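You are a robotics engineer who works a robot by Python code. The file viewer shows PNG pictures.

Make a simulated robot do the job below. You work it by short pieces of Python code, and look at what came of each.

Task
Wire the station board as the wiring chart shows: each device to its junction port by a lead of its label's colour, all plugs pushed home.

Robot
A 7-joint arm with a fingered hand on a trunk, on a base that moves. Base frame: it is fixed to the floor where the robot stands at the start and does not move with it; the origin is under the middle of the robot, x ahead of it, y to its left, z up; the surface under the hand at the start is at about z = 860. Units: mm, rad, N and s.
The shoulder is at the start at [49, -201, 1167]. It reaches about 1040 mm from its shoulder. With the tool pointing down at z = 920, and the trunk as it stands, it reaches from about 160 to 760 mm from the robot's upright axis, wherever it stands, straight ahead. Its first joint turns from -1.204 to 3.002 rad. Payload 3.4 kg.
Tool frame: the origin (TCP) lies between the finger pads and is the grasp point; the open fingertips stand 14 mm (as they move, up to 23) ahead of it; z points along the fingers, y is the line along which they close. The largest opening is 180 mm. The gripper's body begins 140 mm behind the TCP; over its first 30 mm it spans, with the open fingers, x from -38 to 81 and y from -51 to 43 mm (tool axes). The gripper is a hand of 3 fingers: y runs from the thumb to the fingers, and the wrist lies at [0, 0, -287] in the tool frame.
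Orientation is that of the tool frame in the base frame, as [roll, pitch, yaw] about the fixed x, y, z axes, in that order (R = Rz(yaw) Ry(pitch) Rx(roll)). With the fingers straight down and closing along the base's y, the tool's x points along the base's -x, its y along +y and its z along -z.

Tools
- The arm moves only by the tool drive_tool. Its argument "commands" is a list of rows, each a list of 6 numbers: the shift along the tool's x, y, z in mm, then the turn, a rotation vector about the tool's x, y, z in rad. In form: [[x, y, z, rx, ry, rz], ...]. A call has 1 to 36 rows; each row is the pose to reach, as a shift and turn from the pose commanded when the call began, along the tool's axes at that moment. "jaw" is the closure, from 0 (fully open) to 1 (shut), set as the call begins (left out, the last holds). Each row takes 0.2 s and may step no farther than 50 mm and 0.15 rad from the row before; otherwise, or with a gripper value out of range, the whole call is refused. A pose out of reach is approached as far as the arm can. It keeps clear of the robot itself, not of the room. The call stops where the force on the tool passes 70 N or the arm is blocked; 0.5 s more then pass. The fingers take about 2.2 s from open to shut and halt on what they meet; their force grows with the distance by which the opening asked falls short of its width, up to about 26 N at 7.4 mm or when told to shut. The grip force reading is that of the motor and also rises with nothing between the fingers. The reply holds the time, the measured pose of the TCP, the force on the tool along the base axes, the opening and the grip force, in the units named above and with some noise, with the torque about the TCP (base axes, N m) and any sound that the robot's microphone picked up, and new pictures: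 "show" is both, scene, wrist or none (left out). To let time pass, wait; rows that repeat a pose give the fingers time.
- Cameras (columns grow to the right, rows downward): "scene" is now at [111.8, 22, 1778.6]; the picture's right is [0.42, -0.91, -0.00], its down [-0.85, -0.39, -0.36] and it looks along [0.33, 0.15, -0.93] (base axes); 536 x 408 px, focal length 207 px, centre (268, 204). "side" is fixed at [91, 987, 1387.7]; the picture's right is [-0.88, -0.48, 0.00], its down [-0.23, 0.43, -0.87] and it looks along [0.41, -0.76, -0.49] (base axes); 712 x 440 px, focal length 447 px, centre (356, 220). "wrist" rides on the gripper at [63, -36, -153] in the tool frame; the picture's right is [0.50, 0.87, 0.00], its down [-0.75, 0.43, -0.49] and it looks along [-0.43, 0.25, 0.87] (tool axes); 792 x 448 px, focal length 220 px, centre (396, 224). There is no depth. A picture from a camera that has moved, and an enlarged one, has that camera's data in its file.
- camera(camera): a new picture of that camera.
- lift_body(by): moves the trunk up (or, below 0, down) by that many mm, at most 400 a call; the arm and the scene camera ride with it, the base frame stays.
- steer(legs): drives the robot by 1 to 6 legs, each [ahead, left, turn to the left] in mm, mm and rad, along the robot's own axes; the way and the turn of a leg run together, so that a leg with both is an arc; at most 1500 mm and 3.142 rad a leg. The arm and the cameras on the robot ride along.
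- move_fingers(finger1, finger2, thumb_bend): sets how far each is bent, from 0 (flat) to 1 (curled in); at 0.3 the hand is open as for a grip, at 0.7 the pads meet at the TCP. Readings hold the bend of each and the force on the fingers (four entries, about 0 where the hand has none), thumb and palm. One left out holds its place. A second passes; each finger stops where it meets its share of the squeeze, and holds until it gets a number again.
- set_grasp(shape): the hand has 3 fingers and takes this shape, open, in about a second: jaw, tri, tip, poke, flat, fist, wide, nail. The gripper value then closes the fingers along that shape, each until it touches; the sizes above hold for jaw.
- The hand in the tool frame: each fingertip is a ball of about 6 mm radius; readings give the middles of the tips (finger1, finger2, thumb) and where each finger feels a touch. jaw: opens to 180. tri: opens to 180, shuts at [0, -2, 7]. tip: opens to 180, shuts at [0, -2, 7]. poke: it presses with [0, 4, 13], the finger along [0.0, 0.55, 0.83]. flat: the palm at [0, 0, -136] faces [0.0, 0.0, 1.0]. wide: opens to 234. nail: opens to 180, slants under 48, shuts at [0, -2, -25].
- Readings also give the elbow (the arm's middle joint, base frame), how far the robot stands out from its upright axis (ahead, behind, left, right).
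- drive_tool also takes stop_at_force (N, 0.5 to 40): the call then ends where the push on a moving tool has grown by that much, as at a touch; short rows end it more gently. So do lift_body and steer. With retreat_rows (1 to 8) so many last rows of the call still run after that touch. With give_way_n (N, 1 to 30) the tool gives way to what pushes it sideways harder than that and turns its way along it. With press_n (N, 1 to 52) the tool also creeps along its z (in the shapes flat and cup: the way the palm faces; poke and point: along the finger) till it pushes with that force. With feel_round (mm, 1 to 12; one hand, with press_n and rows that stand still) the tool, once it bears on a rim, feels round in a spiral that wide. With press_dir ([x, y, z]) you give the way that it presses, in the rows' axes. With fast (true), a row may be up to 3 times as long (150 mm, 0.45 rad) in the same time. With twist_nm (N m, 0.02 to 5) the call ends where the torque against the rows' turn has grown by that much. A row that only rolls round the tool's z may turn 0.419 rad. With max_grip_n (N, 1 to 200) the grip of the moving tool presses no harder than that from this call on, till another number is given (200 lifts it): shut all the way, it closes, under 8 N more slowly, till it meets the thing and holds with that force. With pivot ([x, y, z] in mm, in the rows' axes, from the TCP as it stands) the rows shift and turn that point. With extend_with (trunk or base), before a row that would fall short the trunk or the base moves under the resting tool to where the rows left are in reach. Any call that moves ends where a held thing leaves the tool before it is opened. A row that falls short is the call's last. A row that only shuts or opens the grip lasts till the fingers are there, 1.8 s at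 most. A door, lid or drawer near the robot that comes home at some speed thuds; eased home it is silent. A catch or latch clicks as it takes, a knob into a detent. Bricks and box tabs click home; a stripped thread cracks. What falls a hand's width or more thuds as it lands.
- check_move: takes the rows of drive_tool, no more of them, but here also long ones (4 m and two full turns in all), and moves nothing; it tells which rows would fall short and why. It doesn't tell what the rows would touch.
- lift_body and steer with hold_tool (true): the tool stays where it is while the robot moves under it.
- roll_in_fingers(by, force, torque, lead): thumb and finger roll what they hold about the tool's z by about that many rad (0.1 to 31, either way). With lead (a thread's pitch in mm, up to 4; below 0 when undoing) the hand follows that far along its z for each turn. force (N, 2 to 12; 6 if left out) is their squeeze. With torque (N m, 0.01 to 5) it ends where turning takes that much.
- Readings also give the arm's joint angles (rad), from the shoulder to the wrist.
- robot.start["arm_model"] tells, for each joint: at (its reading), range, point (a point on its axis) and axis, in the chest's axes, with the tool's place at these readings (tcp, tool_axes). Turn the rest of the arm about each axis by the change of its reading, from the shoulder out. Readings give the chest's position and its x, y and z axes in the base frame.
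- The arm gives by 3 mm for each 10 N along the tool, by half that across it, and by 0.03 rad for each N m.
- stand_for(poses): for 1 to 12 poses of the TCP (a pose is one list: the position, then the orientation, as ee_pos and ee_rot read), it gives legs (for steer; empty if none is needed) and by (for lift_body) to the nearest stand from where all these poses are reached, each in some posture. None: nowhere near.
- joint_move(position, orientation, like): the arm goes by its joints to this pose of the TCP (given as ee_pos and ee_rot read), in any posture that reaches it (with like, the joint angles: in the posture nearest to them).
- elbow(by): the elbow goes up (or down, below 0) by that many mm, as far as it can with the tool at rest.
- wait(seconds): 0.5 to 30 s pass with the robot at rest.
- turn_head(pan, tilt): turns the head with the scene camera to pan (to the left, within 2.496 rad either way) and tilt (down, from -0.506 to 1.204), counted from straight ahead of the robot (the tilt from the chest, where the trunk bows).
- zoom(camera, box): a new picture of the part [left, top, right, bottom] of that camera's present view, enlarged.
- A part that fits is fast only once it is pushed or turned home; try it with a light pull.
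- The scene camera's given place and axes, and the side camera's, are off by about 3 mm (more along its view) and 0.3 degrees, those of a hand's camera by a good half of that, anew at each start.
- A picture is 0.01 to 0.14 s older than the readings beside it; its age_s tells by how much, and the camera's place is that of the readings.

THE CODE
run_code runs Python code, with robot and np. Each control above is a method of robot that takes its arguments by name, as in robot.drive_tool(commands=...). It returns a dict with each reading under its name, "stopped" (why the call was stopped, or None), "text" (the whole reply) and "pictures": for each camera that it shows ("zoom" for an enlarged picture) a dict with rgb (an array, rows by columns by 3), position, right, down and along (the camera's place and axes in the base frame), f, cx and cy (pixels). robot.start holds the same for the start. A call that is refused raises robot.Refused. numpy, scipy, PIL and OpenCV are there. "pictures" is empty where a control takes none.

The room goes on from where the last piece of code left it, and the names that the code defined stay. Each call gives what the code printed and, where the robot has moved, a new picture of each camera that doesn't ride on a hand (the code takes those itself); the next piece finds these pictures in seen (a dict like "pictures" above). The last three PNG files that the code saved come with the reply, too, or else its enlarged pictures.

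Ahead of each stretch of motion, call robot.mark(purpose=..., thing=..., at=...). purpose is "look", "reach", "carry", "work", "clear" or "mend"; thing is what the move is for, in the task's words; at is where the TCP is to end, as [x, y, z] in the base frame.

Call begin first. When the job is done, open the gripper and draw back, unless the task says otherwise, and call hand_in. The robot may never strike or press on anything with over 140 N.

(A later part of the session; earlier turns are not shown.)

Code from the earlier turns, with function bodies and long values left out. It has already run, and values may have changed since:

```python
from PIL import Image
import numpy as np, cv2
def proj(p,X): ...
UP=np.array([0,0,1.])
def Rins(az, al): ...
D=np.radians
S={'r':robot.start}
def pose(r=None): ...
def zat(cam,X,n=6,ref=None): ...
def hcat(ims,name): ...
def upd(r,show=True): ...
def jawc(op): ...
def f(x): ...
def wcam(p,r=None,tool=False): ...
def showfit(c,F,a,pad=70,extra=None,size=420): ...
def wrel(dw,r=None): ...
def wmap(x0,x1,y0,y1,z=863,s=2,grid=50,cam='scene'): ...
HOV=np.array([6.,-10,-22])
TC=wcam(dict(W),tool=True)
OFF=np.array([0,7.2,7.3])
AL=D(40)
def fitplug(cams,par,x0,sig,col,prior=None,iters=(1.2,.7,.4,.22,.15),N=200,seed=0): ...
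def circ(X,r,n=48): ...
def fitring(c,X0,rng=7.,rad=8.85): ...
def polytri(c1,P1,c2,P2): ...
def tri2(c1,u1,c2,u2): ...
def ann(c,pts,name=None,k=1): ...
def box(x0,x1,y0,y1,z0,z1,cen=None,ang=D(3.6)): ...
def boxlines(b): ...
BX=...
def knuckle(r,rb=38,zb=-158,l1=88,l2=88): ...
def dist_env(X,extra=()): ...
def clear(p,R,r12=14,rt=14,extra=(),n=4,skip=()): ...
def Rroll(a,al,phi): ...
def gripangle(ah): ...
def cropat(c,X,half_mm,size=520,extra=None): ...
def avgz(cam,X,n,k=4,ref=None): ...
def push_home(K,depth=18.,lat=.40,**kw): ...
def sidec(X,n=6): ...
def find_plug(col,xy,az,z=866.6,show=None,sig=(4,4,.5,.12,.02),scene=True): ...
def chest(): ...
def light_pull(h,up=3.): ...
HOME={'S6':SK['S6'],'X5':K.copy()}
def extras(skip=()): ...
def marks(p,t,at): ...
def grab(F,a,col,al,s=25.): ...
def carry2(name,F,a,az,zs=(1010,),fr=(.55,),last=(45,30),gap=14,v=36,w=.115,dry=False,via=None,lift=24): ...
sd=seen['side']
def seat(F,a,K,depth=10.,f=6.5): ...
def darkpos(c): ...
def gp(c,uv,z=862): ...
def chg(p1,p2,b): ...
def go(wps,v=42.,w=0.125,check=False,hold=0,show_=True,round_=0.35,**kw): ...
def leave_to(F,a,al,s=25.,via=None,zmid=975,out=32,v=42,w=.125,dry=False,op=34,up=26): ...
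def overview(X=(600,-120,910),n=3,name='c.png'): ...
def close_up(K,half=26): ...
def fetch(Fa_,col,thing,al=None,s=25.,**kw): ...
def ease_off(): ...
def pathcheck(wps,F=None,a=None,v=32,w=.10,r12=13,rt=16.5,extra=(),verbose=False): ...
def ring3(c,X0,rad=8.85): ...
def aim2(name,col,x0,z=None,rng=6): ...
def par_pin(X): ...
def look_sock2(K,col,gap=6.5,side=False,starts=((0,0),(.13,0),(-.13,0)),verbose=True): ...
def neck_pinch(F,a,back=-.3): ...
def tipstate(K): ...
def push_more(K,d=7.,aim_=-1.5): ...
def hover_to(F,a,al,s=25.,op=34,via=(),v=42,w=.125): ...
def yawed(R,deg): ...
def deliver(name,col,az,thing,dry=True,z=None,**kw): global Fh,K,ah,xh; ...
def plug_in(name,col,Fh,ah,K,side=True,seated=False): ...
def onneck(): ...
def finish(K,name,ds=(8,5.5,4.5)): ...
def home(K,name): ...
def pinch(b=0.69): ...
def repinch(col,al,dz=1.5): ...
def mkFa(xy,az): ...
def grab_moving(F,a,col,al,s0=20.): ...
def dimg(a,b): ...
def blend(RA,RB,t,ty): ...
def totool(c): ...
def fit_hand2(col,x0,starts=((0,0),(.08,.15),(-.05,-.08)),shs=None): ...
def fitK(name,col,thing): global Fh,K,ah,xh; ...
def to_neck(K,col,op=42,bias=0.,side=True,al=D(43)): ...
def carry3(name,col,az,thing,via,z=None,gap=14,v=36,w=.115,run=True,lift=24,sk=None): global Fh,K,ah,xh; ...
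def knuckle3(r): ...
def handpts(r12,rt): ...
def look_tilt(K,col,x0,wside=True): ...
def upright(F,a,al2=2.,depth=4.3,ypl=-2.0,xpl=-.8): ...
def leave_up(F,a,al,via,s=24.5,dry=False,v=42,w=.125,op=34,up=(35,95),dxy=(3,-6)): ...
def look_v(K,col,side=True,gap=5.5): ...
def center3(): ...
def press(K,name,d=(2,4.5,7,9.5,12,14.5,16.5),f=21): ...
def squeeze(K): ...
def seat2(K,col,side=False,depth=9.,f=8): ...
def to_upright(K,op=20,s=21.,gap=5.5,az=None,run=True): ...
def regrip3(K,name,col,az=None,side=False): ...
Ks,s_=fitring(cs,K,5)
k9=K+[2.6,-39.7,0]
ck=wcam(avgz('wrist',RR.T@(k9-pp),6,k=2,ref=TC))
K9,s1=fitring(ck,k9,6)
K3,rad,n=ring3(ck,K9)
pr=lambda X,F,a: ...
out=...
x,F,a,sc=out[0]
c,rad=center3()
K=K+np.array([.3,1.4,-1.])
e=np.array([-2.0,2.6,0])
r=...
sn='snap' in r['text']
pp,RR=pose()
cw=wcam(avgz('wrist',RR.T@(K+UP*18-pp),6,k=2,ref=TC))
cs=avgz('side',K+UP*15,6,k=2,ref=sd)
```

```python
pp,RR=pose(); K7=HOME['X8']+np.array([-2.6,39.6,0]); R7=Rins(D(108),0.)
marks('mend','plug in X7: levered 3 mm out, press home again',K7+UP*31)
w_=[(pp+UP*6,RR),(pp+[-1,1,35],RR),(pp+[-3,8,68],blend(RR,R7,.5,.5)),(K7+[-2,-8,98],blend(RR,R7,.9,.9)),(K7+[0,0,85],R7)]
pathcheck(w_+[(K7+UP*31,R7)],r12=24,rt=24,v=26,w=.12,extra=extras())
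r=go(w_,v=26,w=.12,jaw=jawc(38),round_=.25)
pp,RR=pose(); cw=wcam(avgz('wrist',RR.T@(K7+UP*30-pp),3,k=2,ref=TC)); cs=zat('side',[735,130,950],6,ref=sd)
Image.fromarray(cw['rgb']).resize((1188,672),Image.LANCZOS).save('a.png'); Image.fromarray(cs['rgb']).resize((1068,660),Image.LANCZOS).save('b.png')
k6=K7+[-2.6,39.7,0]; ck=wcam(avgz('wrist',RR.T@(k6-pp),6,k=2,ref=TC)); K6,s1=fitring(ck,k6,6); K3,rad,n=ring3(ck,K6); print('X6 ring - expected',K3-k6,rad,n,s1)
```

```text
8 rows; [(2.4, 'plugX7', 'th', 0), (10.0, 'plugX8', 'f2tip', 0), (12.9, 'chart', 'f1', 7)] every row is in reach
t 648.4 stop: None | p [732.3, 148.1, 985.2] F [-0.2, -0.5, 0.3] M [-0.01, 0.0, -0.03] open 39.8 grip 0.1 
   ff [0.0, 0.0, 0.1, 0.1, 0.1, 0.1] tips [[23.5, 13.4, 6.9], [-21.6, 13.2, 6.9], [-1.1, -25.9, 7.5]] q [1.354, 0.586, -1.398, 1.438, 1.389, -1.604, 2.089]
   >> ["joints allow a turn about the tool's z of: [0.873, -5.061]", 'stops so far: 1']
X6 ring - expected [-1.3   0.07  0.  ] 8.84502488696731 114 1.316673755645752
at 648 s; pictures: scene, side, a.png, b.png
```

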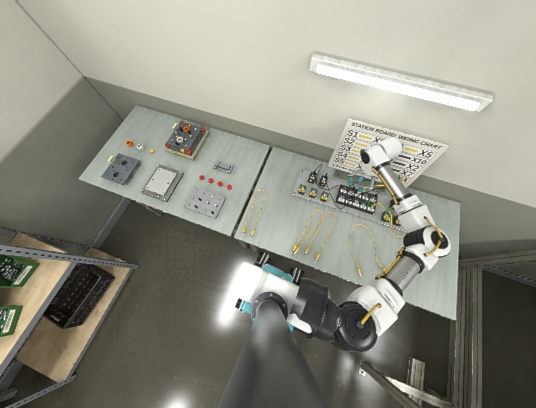

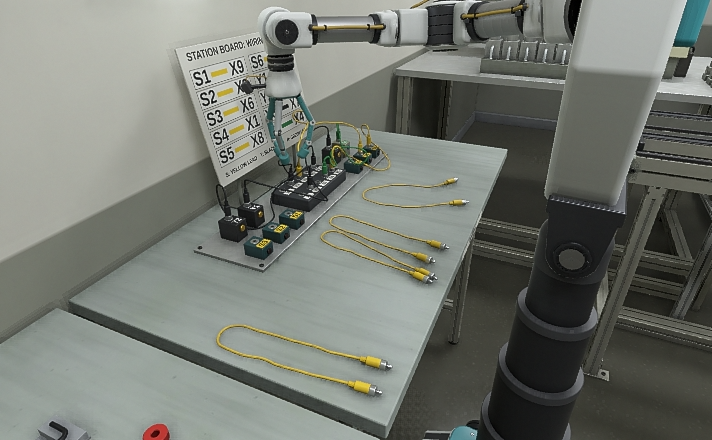

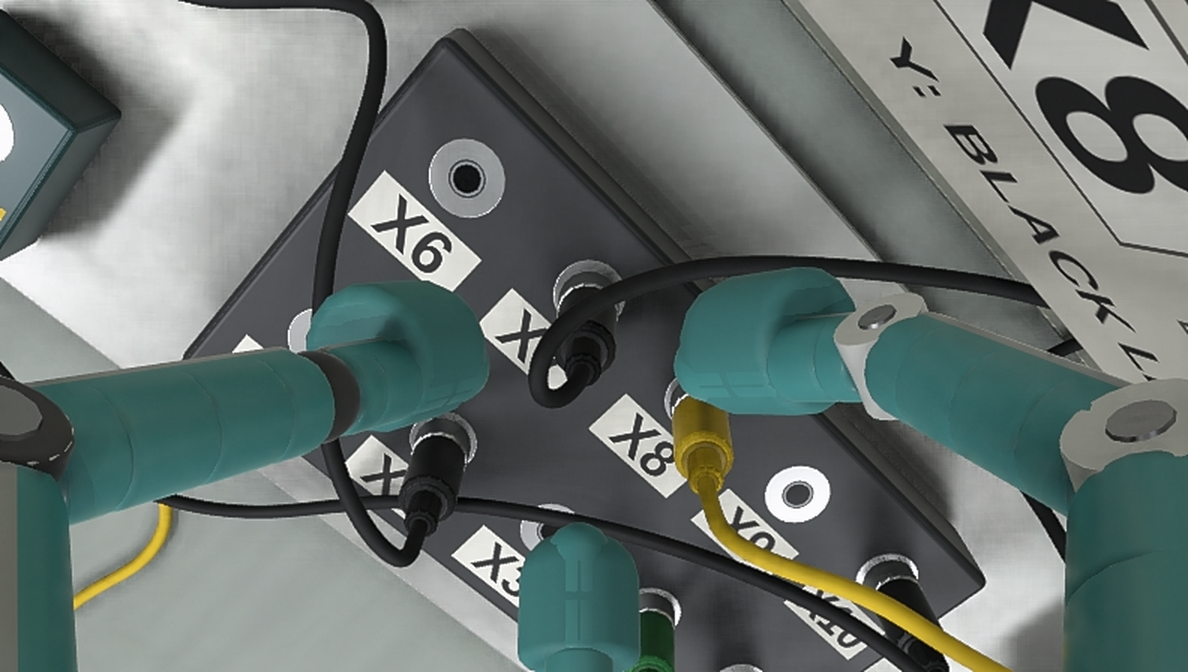

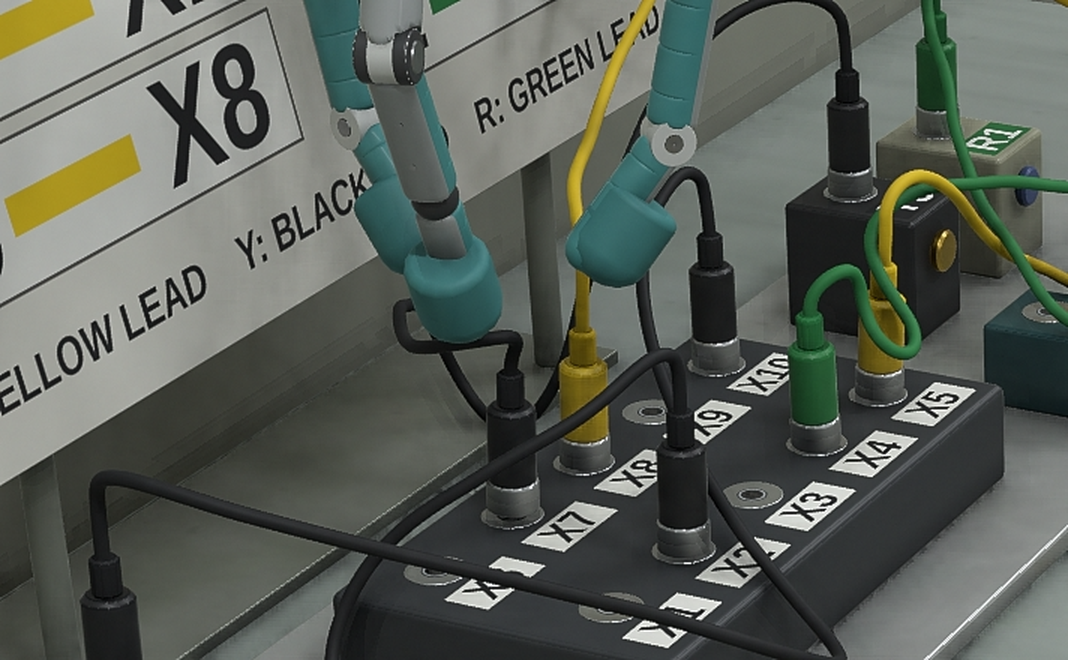

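```python
K7=K7+np.array([-1.2,0,0]); h=np.array([np.cos(D(108)),np.sin(D(108)),0])
r=go([(K7+h*1.2+UP*31,R7)],v=18,w=.1,jaw=jawc(32))
if np.linalg.norm(r['force'])<3:
    r=upd(robot.drive_tool(commands=[wrel([0,0,0])],jaw=1.0,max_grip_n=22)); ff=r['finger forces']; c,rad=center3(); print(c,rad)
    if min(ff[0],ff[1],ff[4])>8 and 8<rad<11.5: sn=press(K7,'X7',d=(2,4.5,7,9.5,12),f=20)
pp,RR=pose(); cw=wcam(avgz('wrist',RR.T@(K7+UP*18-pp),6,k=2,ref=TC)); cs=avgz('side',K7+UP*15,6,k=2,ref=sd)
hcat([cropat(cw,K7+UP*18,26,600),cropat(cs,K7+UP*15+[0,-15,0],36,600)],'a.png')
```

```text
t 649.9 stop: None | p [732.0, 148.1, 928.5] F [0.7, -0.1, 0.1] M [0.0, 0.0, 0.02] open 32.3 grip 0.1 
   ff [0.0, 0.0, 0.1, 0.1, 0.0, 0.0] tips [[19.6, 10.8, 7.2], [-18.5, 10.4, 7.1], [0.4, -23.0, 7.1]] q [1.3, 0.578, -1.447, 1.414, 1.344, -1.511, 2.091]
   >> ["joints allow a turn about the tool's z of: [0.873, -5.061]", 'stops so far: 1']
t 651.6 stop: None | p [732.7, 147.3, 927.8] F [0.2, 0.0, -0.1] M [0.01, 0.02, -0.01] open 9.8 grip 22.0 
   ff [20.5, 20.8, 0.0, 0.1, 22.7, 0.0] tips [[8.7, 7.6, 7.1], [-8.1, 6.3, 6.9], [0.5, -8.1, 5.7]] q [1.299, 0.579, -1.449, 1.414, 1.346, -1.51, 2.091]
   >> ['mean force: [0.02, 0.32, 0.08]', 'touch: [[7.0, 4.7, 6.3], [-5.9, 4.9, 7.1], [1.2, -4.9, 5.6]]', "joints allow a turn about the tool's z of: [0.873, -5.061]", 'stops so far: 1']
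[0.7  1.79] 9.889215241092009
centre [0.7 1.8] r 9.9 to socket [-1.   1.3  0. ]
t 652.9 stop: None | p [732.1, 148.7, 924.5] F [0.1, -1.4, 12.8] M [-0.09, 0.03, -0.03] open 10.5 grip 21.8 
   ff [22.9, 23.3, 0.0, 0.1, 23.9, 0.0] tips [[8.7, 7.6, 7.1], [-8.8, 6.7, 6.7], [0.5, -8.1, 5.7]] q [1.292, 0.572, -1.449, 1.407, 1.335, -1.501, 2.091]
   >> ['touch: [[6.1, 5.5, 7.6], [-5.4, 5.0, 7.1], [0.2, -4.7, 5.9]]', "joints allow a turn about the tool's z of: [0.873, -5.061]", 'stops so far: 1']
t 653.7 stop: None | p [731.7, 148.5, 924.5] F [-1.7, -1.1, 19.5] M [-0.11, -0.02, 0.0] open 10.8 grip 21.8 
   ff [23.7, 25.1, 0.0, 0.1, 25.4, 0.0] tips [[9.3, 6.9, 5.3], [-8.4, 5.9, 6.8], [0.5, -8.1, 5.7]] q [1.29, 0.571, -1.447, 1.401, 1.332, -1.497, 2.089]
   >> ['touch: [[6.3, 5.4, 6.1], [-5.9, 5.1, 6.8], [0.5, -4.7, 6.3]]', "joints allow a turn about the tool's z of: [0.873, -5.061]", 'stops so far: 1']
t 654.5 stop: None | p [732.6, 150.5, 924.2] F [-2.6, 0.3, 26.5] M [-0.08, 0.03, 0.01] open 11.6 grip 21.9 
   ff [24.4, 25.8, 0.0, 0.0, 27.2, 0.0] tips [[9.3, 6.9, 5.3], [-8.3, 5.6, 6.7], [0.5, -8.1, 5.7]] q [1.286, 0.571, -1.447, 1.396, 1.328, -1.494, 2.084]
   >> ['touch: [[6.1, 4.9, 6.5], [-6.1, 5.4, 6.4], [-0.1, -5.5, 6.8]]', "joints allow a turn about the tool's z of: [0.873, -5.061]", 'stops so far: 1']
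X7 NO SNAP
at 655 s; pictures: scene, side, a.png
```

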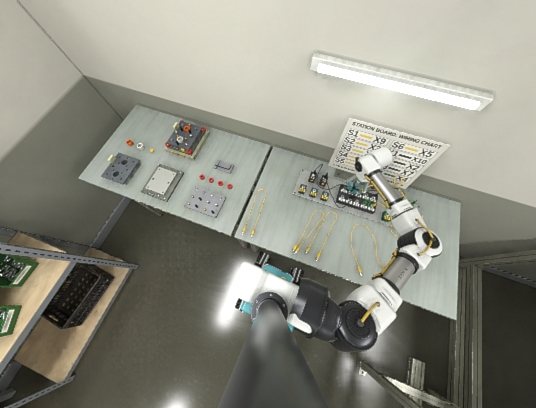

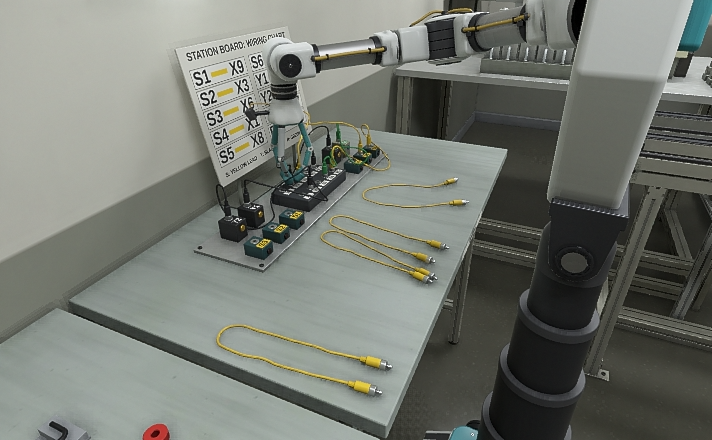

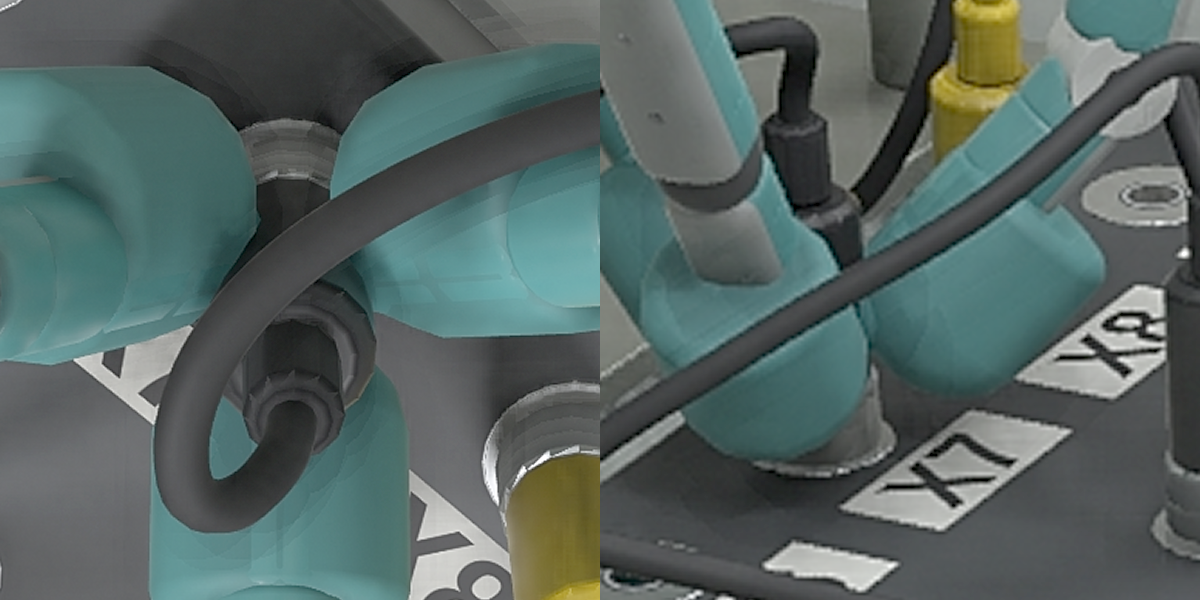

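```python
marks('work','light pull on the plug in X7',pose()[0]+UP*3)
r=upd(robot.drive_tool(commands=[wrel([0,-.5*k,d]) for k,d in((.3,5),(.6,11),(1,16),(1,19.5))]))
d=(r['force'][2]+4.)*.68
r=upd(robot.drive_tool(commands=[wrel([0,0,d*.6]),wrel([0,0,d]),wrel([0,0,d]),wrel([0,0,d])]))
cs=avgz('side',K7+UP*15,6,k=2,ref=sd); hcat([cropat(cs,K7+UP*8,22,600)],'a.png')
```

```text
t 655.5 stop: None | p [733.0, 148.6, 923.4] F [1.2, 2.3, 0.9] M [-0.03, -0.01, -0.02] open 11.5 grip 22.3 
   ff [22.9, 22.2, 0.1, 0.1, 24.9, 0.0] tips [[9.3, 6.9, 5.3], [-8.3, 5.6, 6.7], [0.5, -8.1, 5.7]] q [1.288, 0.579, -1.44, 1.415, 1.333, -1.504, 2.093]
   >> ['touch: [[5.6, 5.4, 5.7], [-6.4, 4.2, 5.8], [0.0, -4.9, 5.7]]', "joints allow a turn about the tool's z of: [0.873, -5.061]", 'stops so far: 1']
t 656.4 stop: None | p [732.7, 148.2, 926.1] F [3.0, 1.2, -1.3] M [0.02, -0.04, 0.01] open 11.2 grip 21.8 
   ff [22.7, 20.5, 0.1, 0.0, 23.8, 0.0] tips [[9.3, 6.9, 5.3], [-8.2, 6.5, 6.9], [0.5, -8.1, 5.7]] q [1.288, 0.586, -1.438, 1.429, 1.332, -1.508, 2.098]
   >> ['mean force: [2.99, 1.24, -1.65]', 'touch: [[7.0, 4.9, 5.6], [-5.2, 3.5, 7.8], [-0.5, -5.1, 5.8]]', "joints allow a turn about the tool's z of: [0.873, -5.061]", 'stops so far: 1']
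at 656 s; pictures: scene, side, a.png
```

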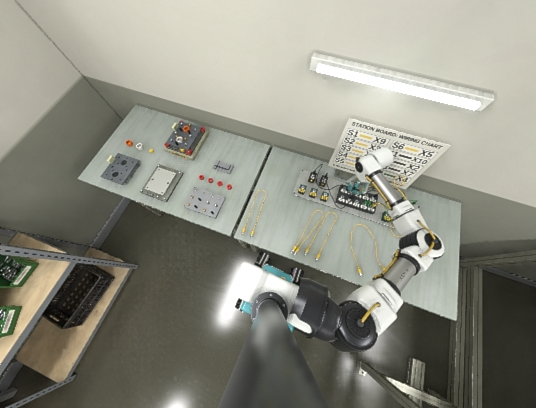

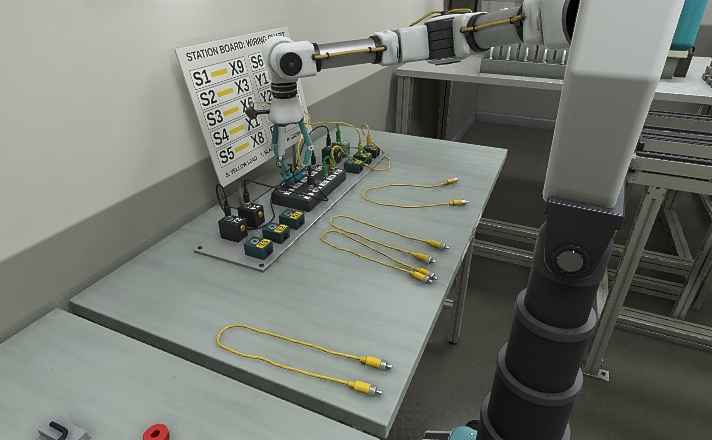

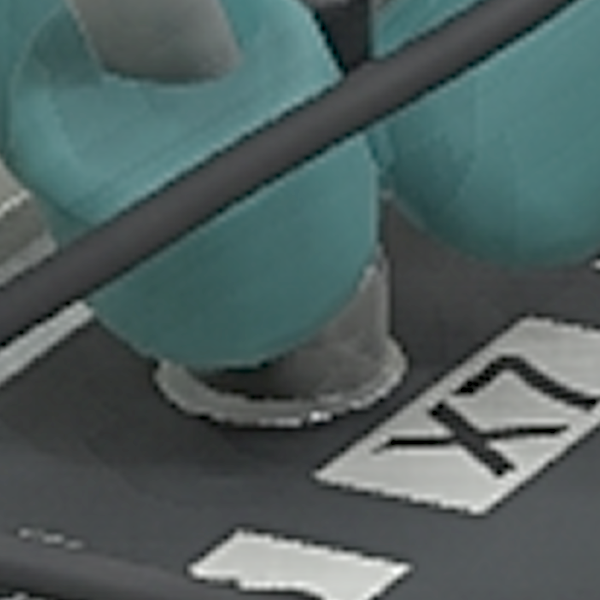

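```python
marks('mend','plug in X7: lift clear and press home again',pose()[0]+UP*9)
r=upd(robot.drive_tool(commands=[wrel([.8*min(1,i+.6),.3,d]) for i,d in enumerate((1.5,3.5,5.5,7.3,8.6))],stop_at_force=5))
pp,RR=pose(); cs=avgz('side',K7+UP*15,6,k=2,ref=sd); cw=wcam(avgz('wrist',RR.T@(K7+UP*18-pp),6,k=2,ref=TC)); hcat([cropat(cs,K7+UP*8,22,600),cropat(cw,K7+UP*18,26,600)],'a.png')
```

```text
t 657.8 stop: None | p [732.2, 148.7, 939.1] F [0.3, 0.2, 0.4] M [-0.05, 0.02, 0.01] open 11.4 grip 21.9 
   ff [21.9, 21.5, 0.0, 0.0, 23.6, 0.1] tips [[9.3, 6.9, 5.3], [-8.8, 6.2, 6.6], [0.5, -8.1, 5.7]] q [1.3, 0.586, -1.428, 1.435, 1.34, -1.527, 2.1]
   >> ['touch: [[6.2, 5.0, 5.6], [-6.0, 6.0, 7.4], [-0.3, -4.5, 6.0]]', "joints allow a turn about the tool's z of: [0.873, -5.061]", 'heard: pop', 'stops so far: 1']
at 658 s; pictures: scene, side, a.png
```

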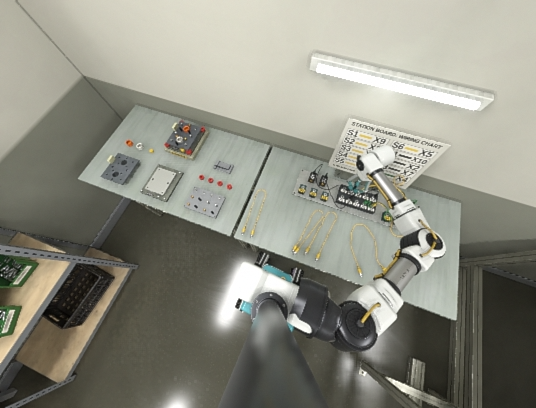

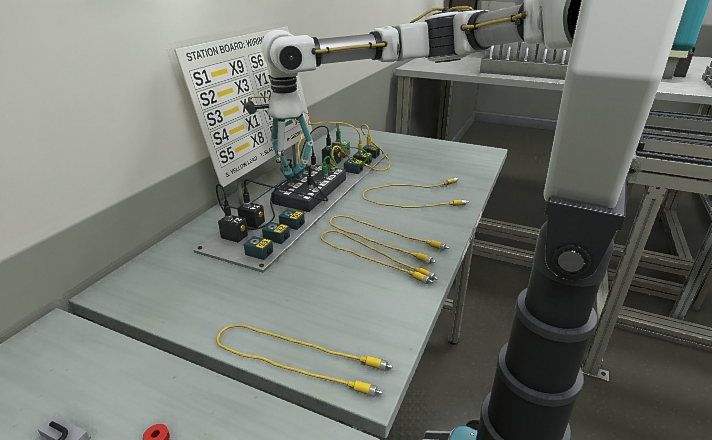

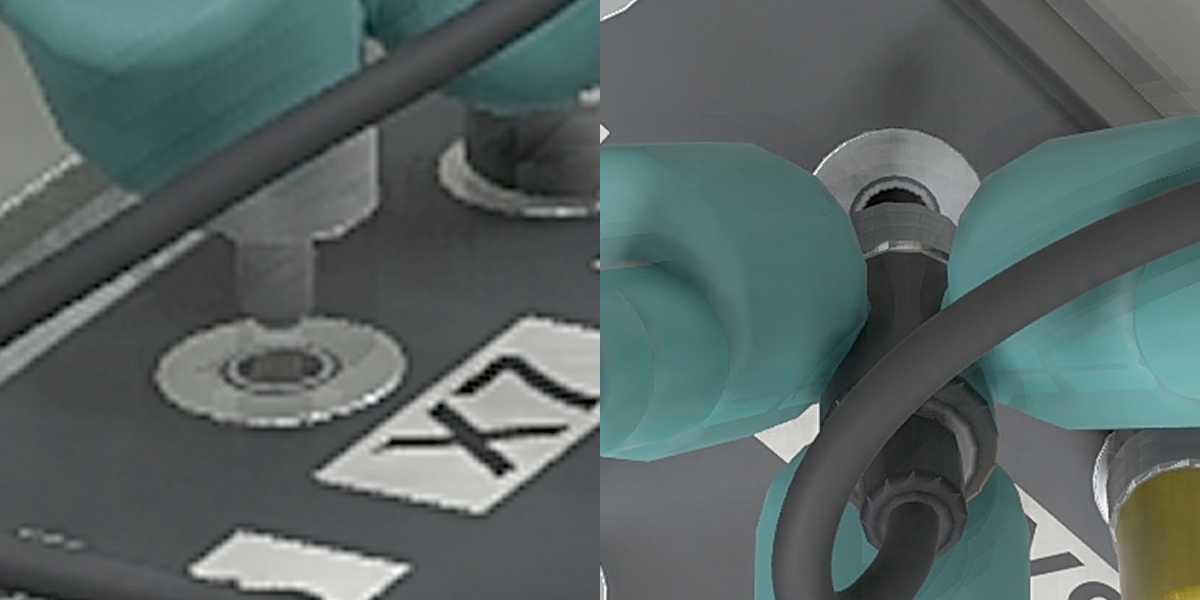

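```python
marks('work','push plug home in X7',pose()[0]-UP*15)
r=upd(robot.drive_tool(commands=[wrel([.3,0,-d]) for d in(3,6.5,10,13.5,17,20,23,25.5)],stop_at_force=19)); sn='snap' in r['text']
if not sn and r['force'][2]<20:
    e=np.array(r['force'])*.35; e[2]=0
    r=upd(robot.drive_tool(commands=[wrel(e*k-UP*j) for k,j in((.7,1.5),(1,3.5),(1,6))],stop_at_force=10)); sn='snap' in r['text']
print(sn); HOME['X7']=K7.copy()
cs=avgz('side',K7+UP*15,6,k=2,ref=sd); hcat([cropat(cs,K7+UP*8,22,600)],'a.png'); pc=overview((560,120,900),2)
```

```text
t 660.2 stop: stopped in row 8: the force on the tool changed by as much as was asked; the commanded pose now lies on the row's line, as far along as the tool got | p [733.9, 149.6, 924.1] F [0.1, -0.8, 4.0] M [-0.04, 0.0, -0.02] open 11.4 grip 21.9 
   ff [22.2, 22.8, 0.0, 0.0, 24.8, 0.0] tips [[8.3, 6.6, 6.5], [-8.8, 6.2, 6.6], [0.5, -8.1, 5.7]] q [1.279, 0.572, -1.428, 1.407, 1.323, -1.511, 2.087]
   >> ['touch: [[6.0, 4.4, 6.2], [-6.1, 3.5, 7.9], [0.4, -4.7, 6.1]]', "joints allow a turn about the tool's z of: [0.873, -5.061]", 'heard: snap', 'stops so far: 1', "stopped in row 8: the force on the tool changed by as much as was asked; the commanded pose now lies on the row's line, as far along as the tool got"]
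True
at 660 s; pictures: scene, side, a.png, c.png
```

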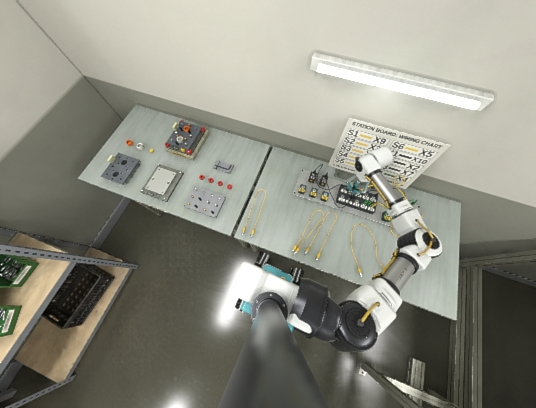

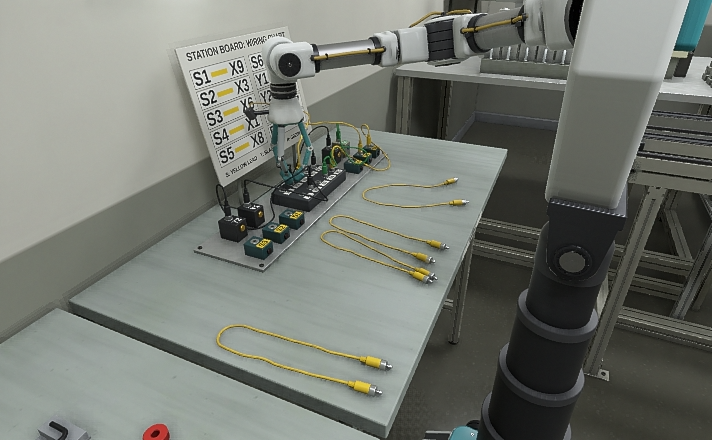

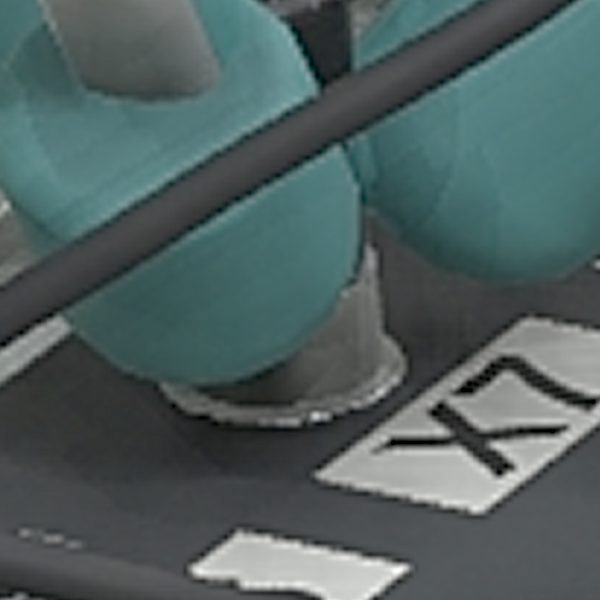

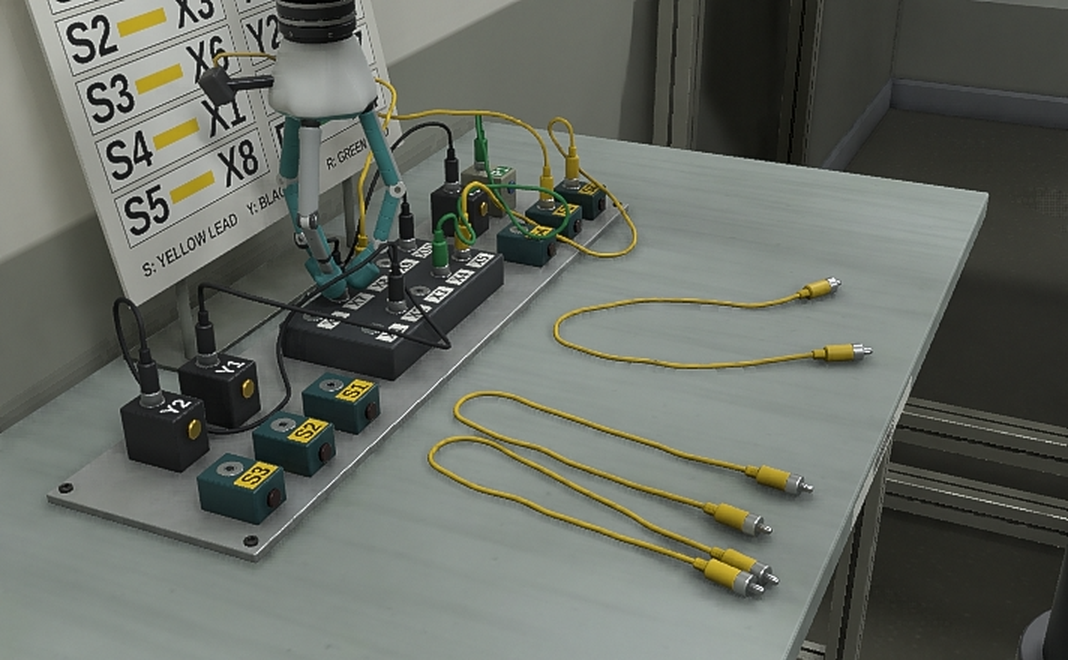

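```python
p=robot.camera(camera='side')['pictures']['side']; Image.fromarray(p['rgb']).resize((1424,880),Image.LANCZOS).save('a.png')
p=robot.camera(camera='scene')['pictures']['scene']; Image.fromarray(p['rgb']).resize((1072,816),Image.LANCZOS).save('b.png')
overview((620,150,910),3)
```

```text
at 660 s; pictures: a.png, b.png, c.png
```

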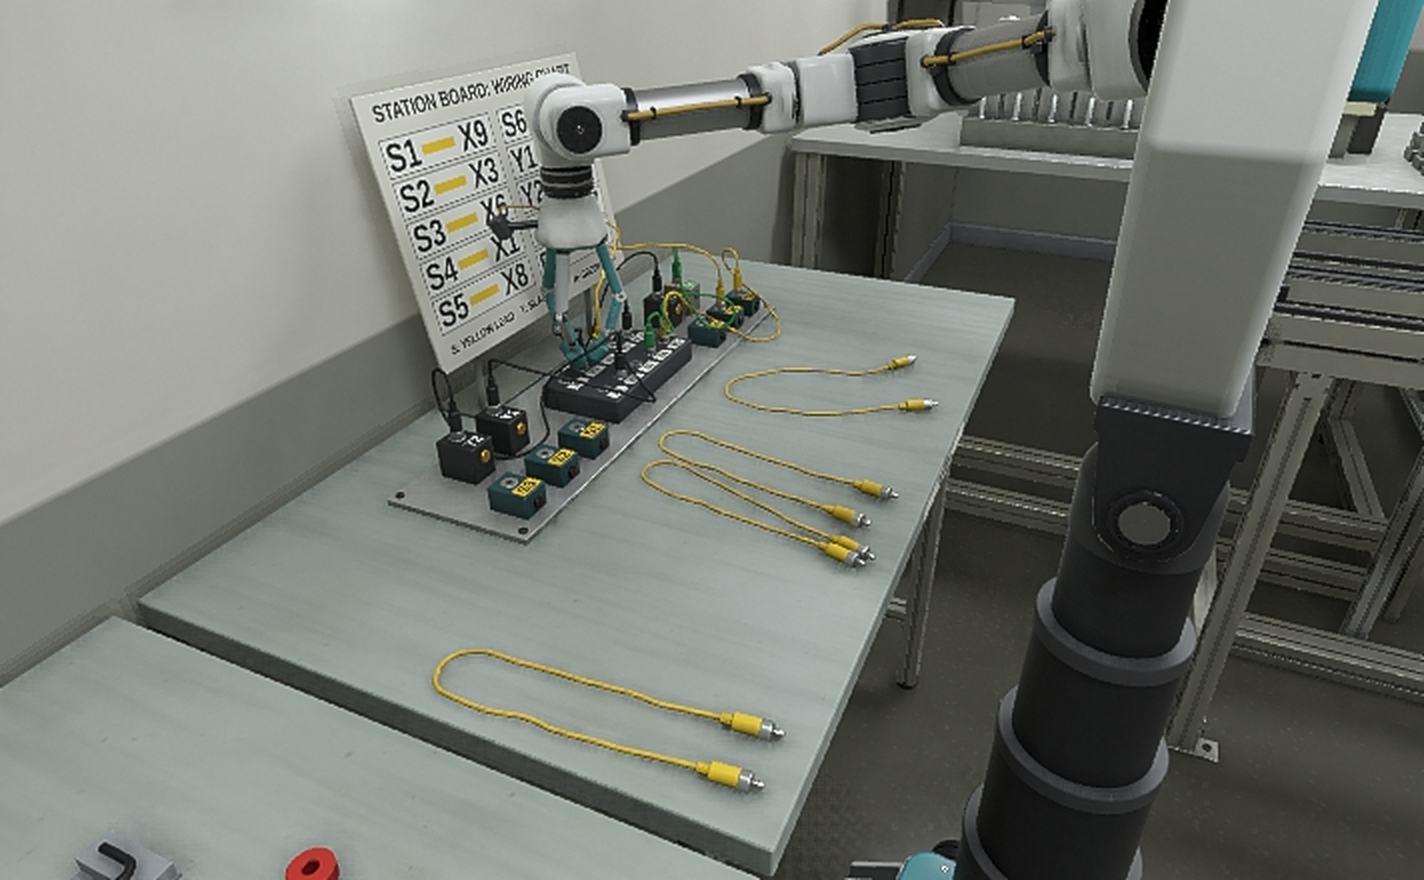

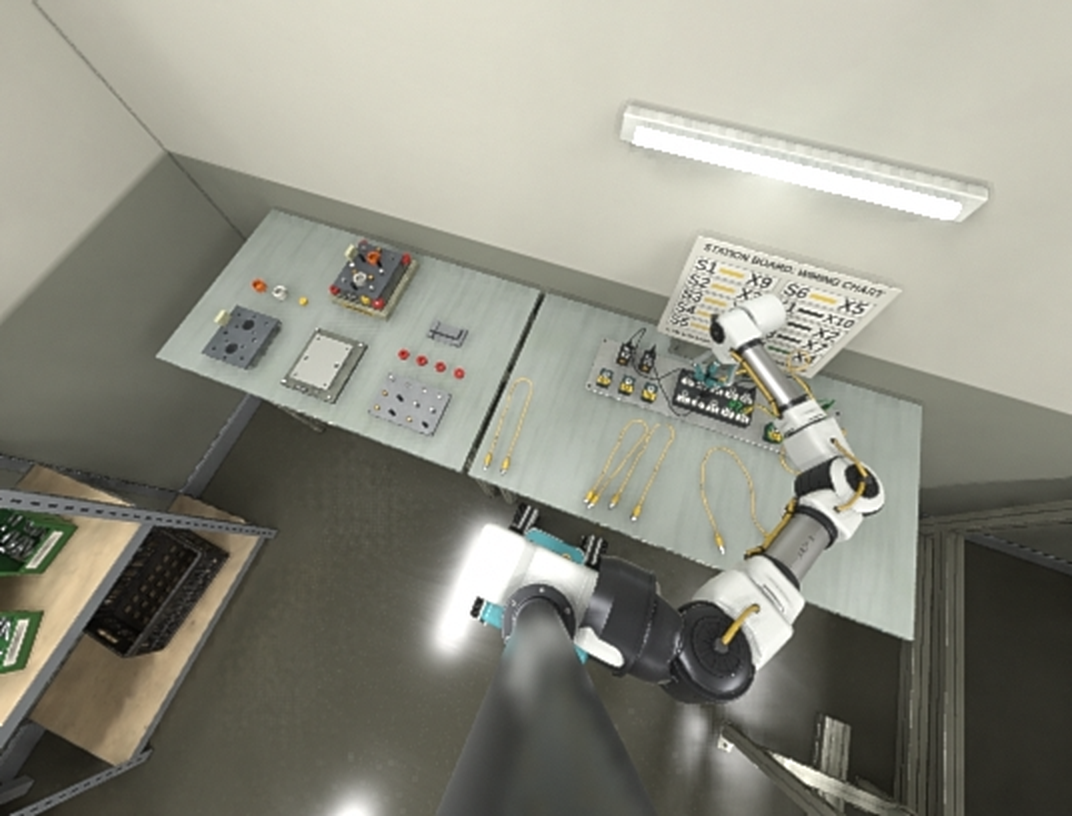

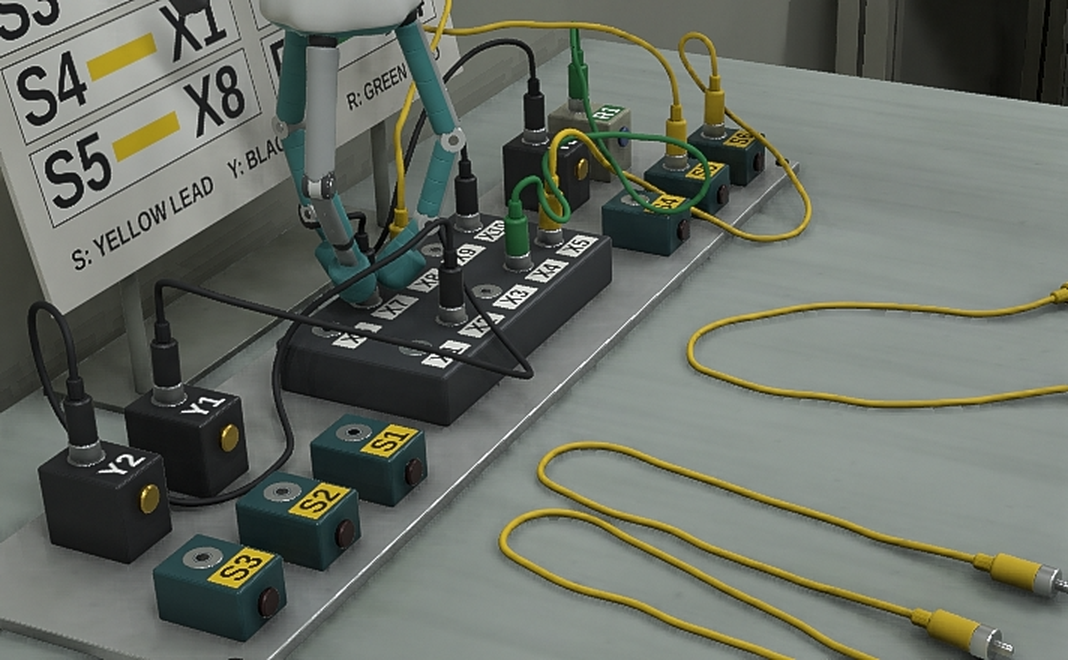

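```python
print(BX); print(HOV, OFF, np.degrees(AL))
```

```text
{'J': {'c': array([709.5 , 103.5 , 882.25]), 'h': array([ 52.5 , 104.5 ,  16.25]), 'R': array([[ 1.  , -0.06,  0.  ],
       [ 0.06,  1.  ,  0.  ],
       [ 0.  ,  0.  ,  1.  ]])}, 'Y3': {'c': array([759. , -96. , 888.5]), 'h': array([24. , 20. , 22.5]), 'R': array([[ 1.  , -0.06,  0.  ],
       [ 0.06,  1.  ,  0.  ],
       [ 0.  ,  0.  ,  1.  ]])}, 'R1': {'c': array([ 763. , -161. ,  888.5]), 'h': array([24. , 20. , 22.5]), 'R': array([[ 1.  , -0.06,  0.  ],
       [ 0.06,  1.  ,  0.  ],
       [ 0.  ,  0.  ,  1.  ]])}, 'S4': {'c': array([671. , -70. , 880.5]), 'h': array([25. , 20. , 14.5]), 'R': array([[ 1.  , -0.06,  0.  ],
       [ 0.06,  1.  ,  0.  ],
       [ 0.  ,  0.  ,  1.  ]])}, 'S5': {'c': array([ 675. , -134. ,  880.5]), 'h': array([25. , 20. , 14.5]), 'R': array([[ 1.  , -0.06,  0.  ],
       [ 0.06,  1.  ,  0.  ],
       [ 0.  ,  0.  ,  1.  ]])}, 'S6': {'c': array([ 679. , -198. ,  880.5]), 'h': array([25. , 20. , 14.5]), 'R': array([[ 1.  , -0.06,  0.  ],
       [ 0.06,  1.  ,  0.  ],
       [ 0.  ,  0.  ,  1.  ]])}, 'plate': {'c': array([703.5, 100. , 864. ]), 'h': array([ 89.5, 340. ,   4. ]), 'R': array([[ 1.  , -0.06,  0.  ],
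       [ 0.06,  1.  ,  0.  ],
       [ 0.  ,  0.  ,  1.  ]])}, 'S1': {'c': array([644.83, 270.87, 880.5 ]), 'h': array([25. , 20. , 14.5]), 'R': array([[ 1.  , -0.06,  0.  ],
       [ 0.06,  1.  ,  0.  ],
       [ 0.  ,  0.  ,  1.  ]])}, 'S2': {'c': array([640.38, 335.81, 880.5 ]), 'h': array([25. , 20. , 14.5]), 'R': array([[ 1.  , -0.06,  0.  ],
       [ 0.06,  1.  ,  0.  ],
       [ 0.  ,  0.  ,  1.  ]])}, 'S3': {'c': array([635.76, 400.57, 880.5 ]), 'h': array([25. , 20. , 14.5]), 'R': array([[ 1.  , -0.06,  0.  ],
       [ 0.06,  1.  ,  0.  ],
       [ 0.  ,  0.  ,  1.  ]])}, 'Y1': {'c': array([730.53, 309.12, 888.5 ]), 'h': array([24. , 20. , 22.5]), 'R': array([[ 1.  , -0.06,  0.  ],
       [ 0.06,  1.  ,  0.  ],
       [ 0.  ,  0.  ,  1.  ]])}, 'Y2': {'c': array([726.01, 374.84, 888.5 ]), 'h': array([24. , 20. , 22.5]), 'R': array([[ 1.  , -0.06,  0.  ],
       [ 0.06,  1.  ,  0.  ],
       [ 0.  ,  0.  ,  1.  ]])}}
[  6. -10. -22.] [0.  7.2 7.3] 40.0
at 660 s; pictures: none, as the robot has not moved
```

```python
pw=robot.camera(camera='wrist')['pictures']['wrist']; Image.fromarray(pw['rgb']).resize((1584,896),Image.LANCZOS).save('a.png')
cS=zat('side',[700,70,940],6,ref=sd); Image.fromarray(cS['rgb']).resize((1424,880),Image.LANCZOS).save('b.png')
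```

```text
at 660 s; pictures: a.png, b.png
```

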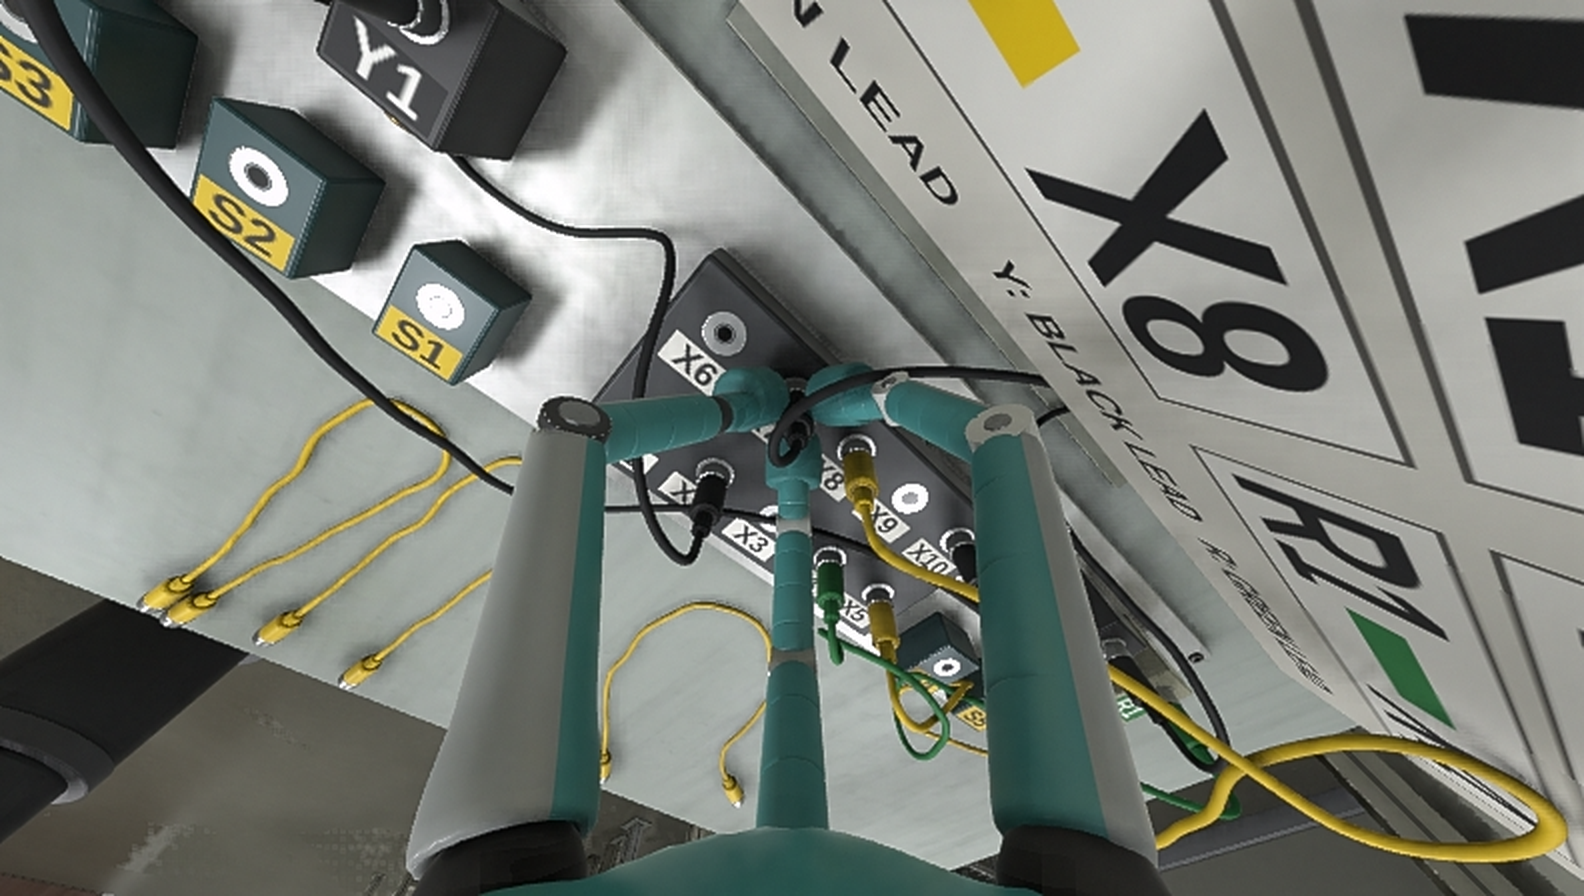

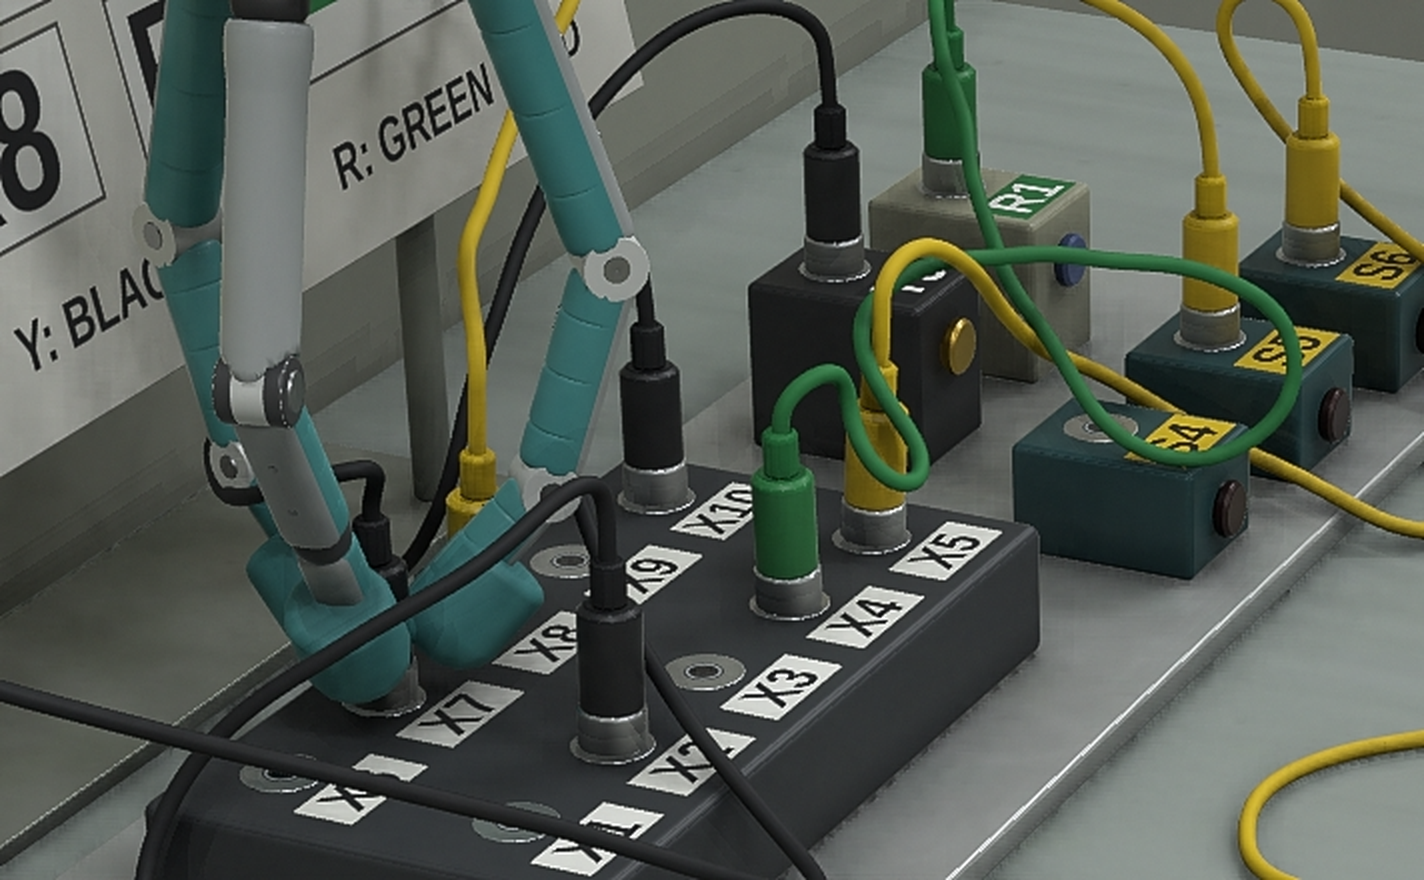

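```python
ims=[]
FA,aA=find_plug('yellow',(322,187),180,show=ims); FB,aB=find_plug('yellow',(330,247),180,show=ims); hcat(ims,'a.png')
wmap(240,800,-260,660,s=1.4).save('b.png')
via=[(680,160,1040,.15,.15),(520,180,1000,.6,.6)]
pl=leave_up(FA,aA,D(42),via,dry=True,dxy=(-3,0))
```

```text
yellow mid [321.2 194.9 865.3] az 176.0 el -1.7 sc 0.97 [8.6 3.1]
yellow mid [328.8 255.9 865.5] az 171.5 el -1.4 sc 1.02 [9.  2.7]
16 rows; [(8.8, 'plugX7', 'f2tip', 0), (16.1, 'plugX8', 'f2', 0), (18.6, 'chart', 'f1', 0), (69.9, 'plugX2', 'f2tip', 2)] every row is in reach
at 660 s; pictures: scene, side, a.png, b.png
```

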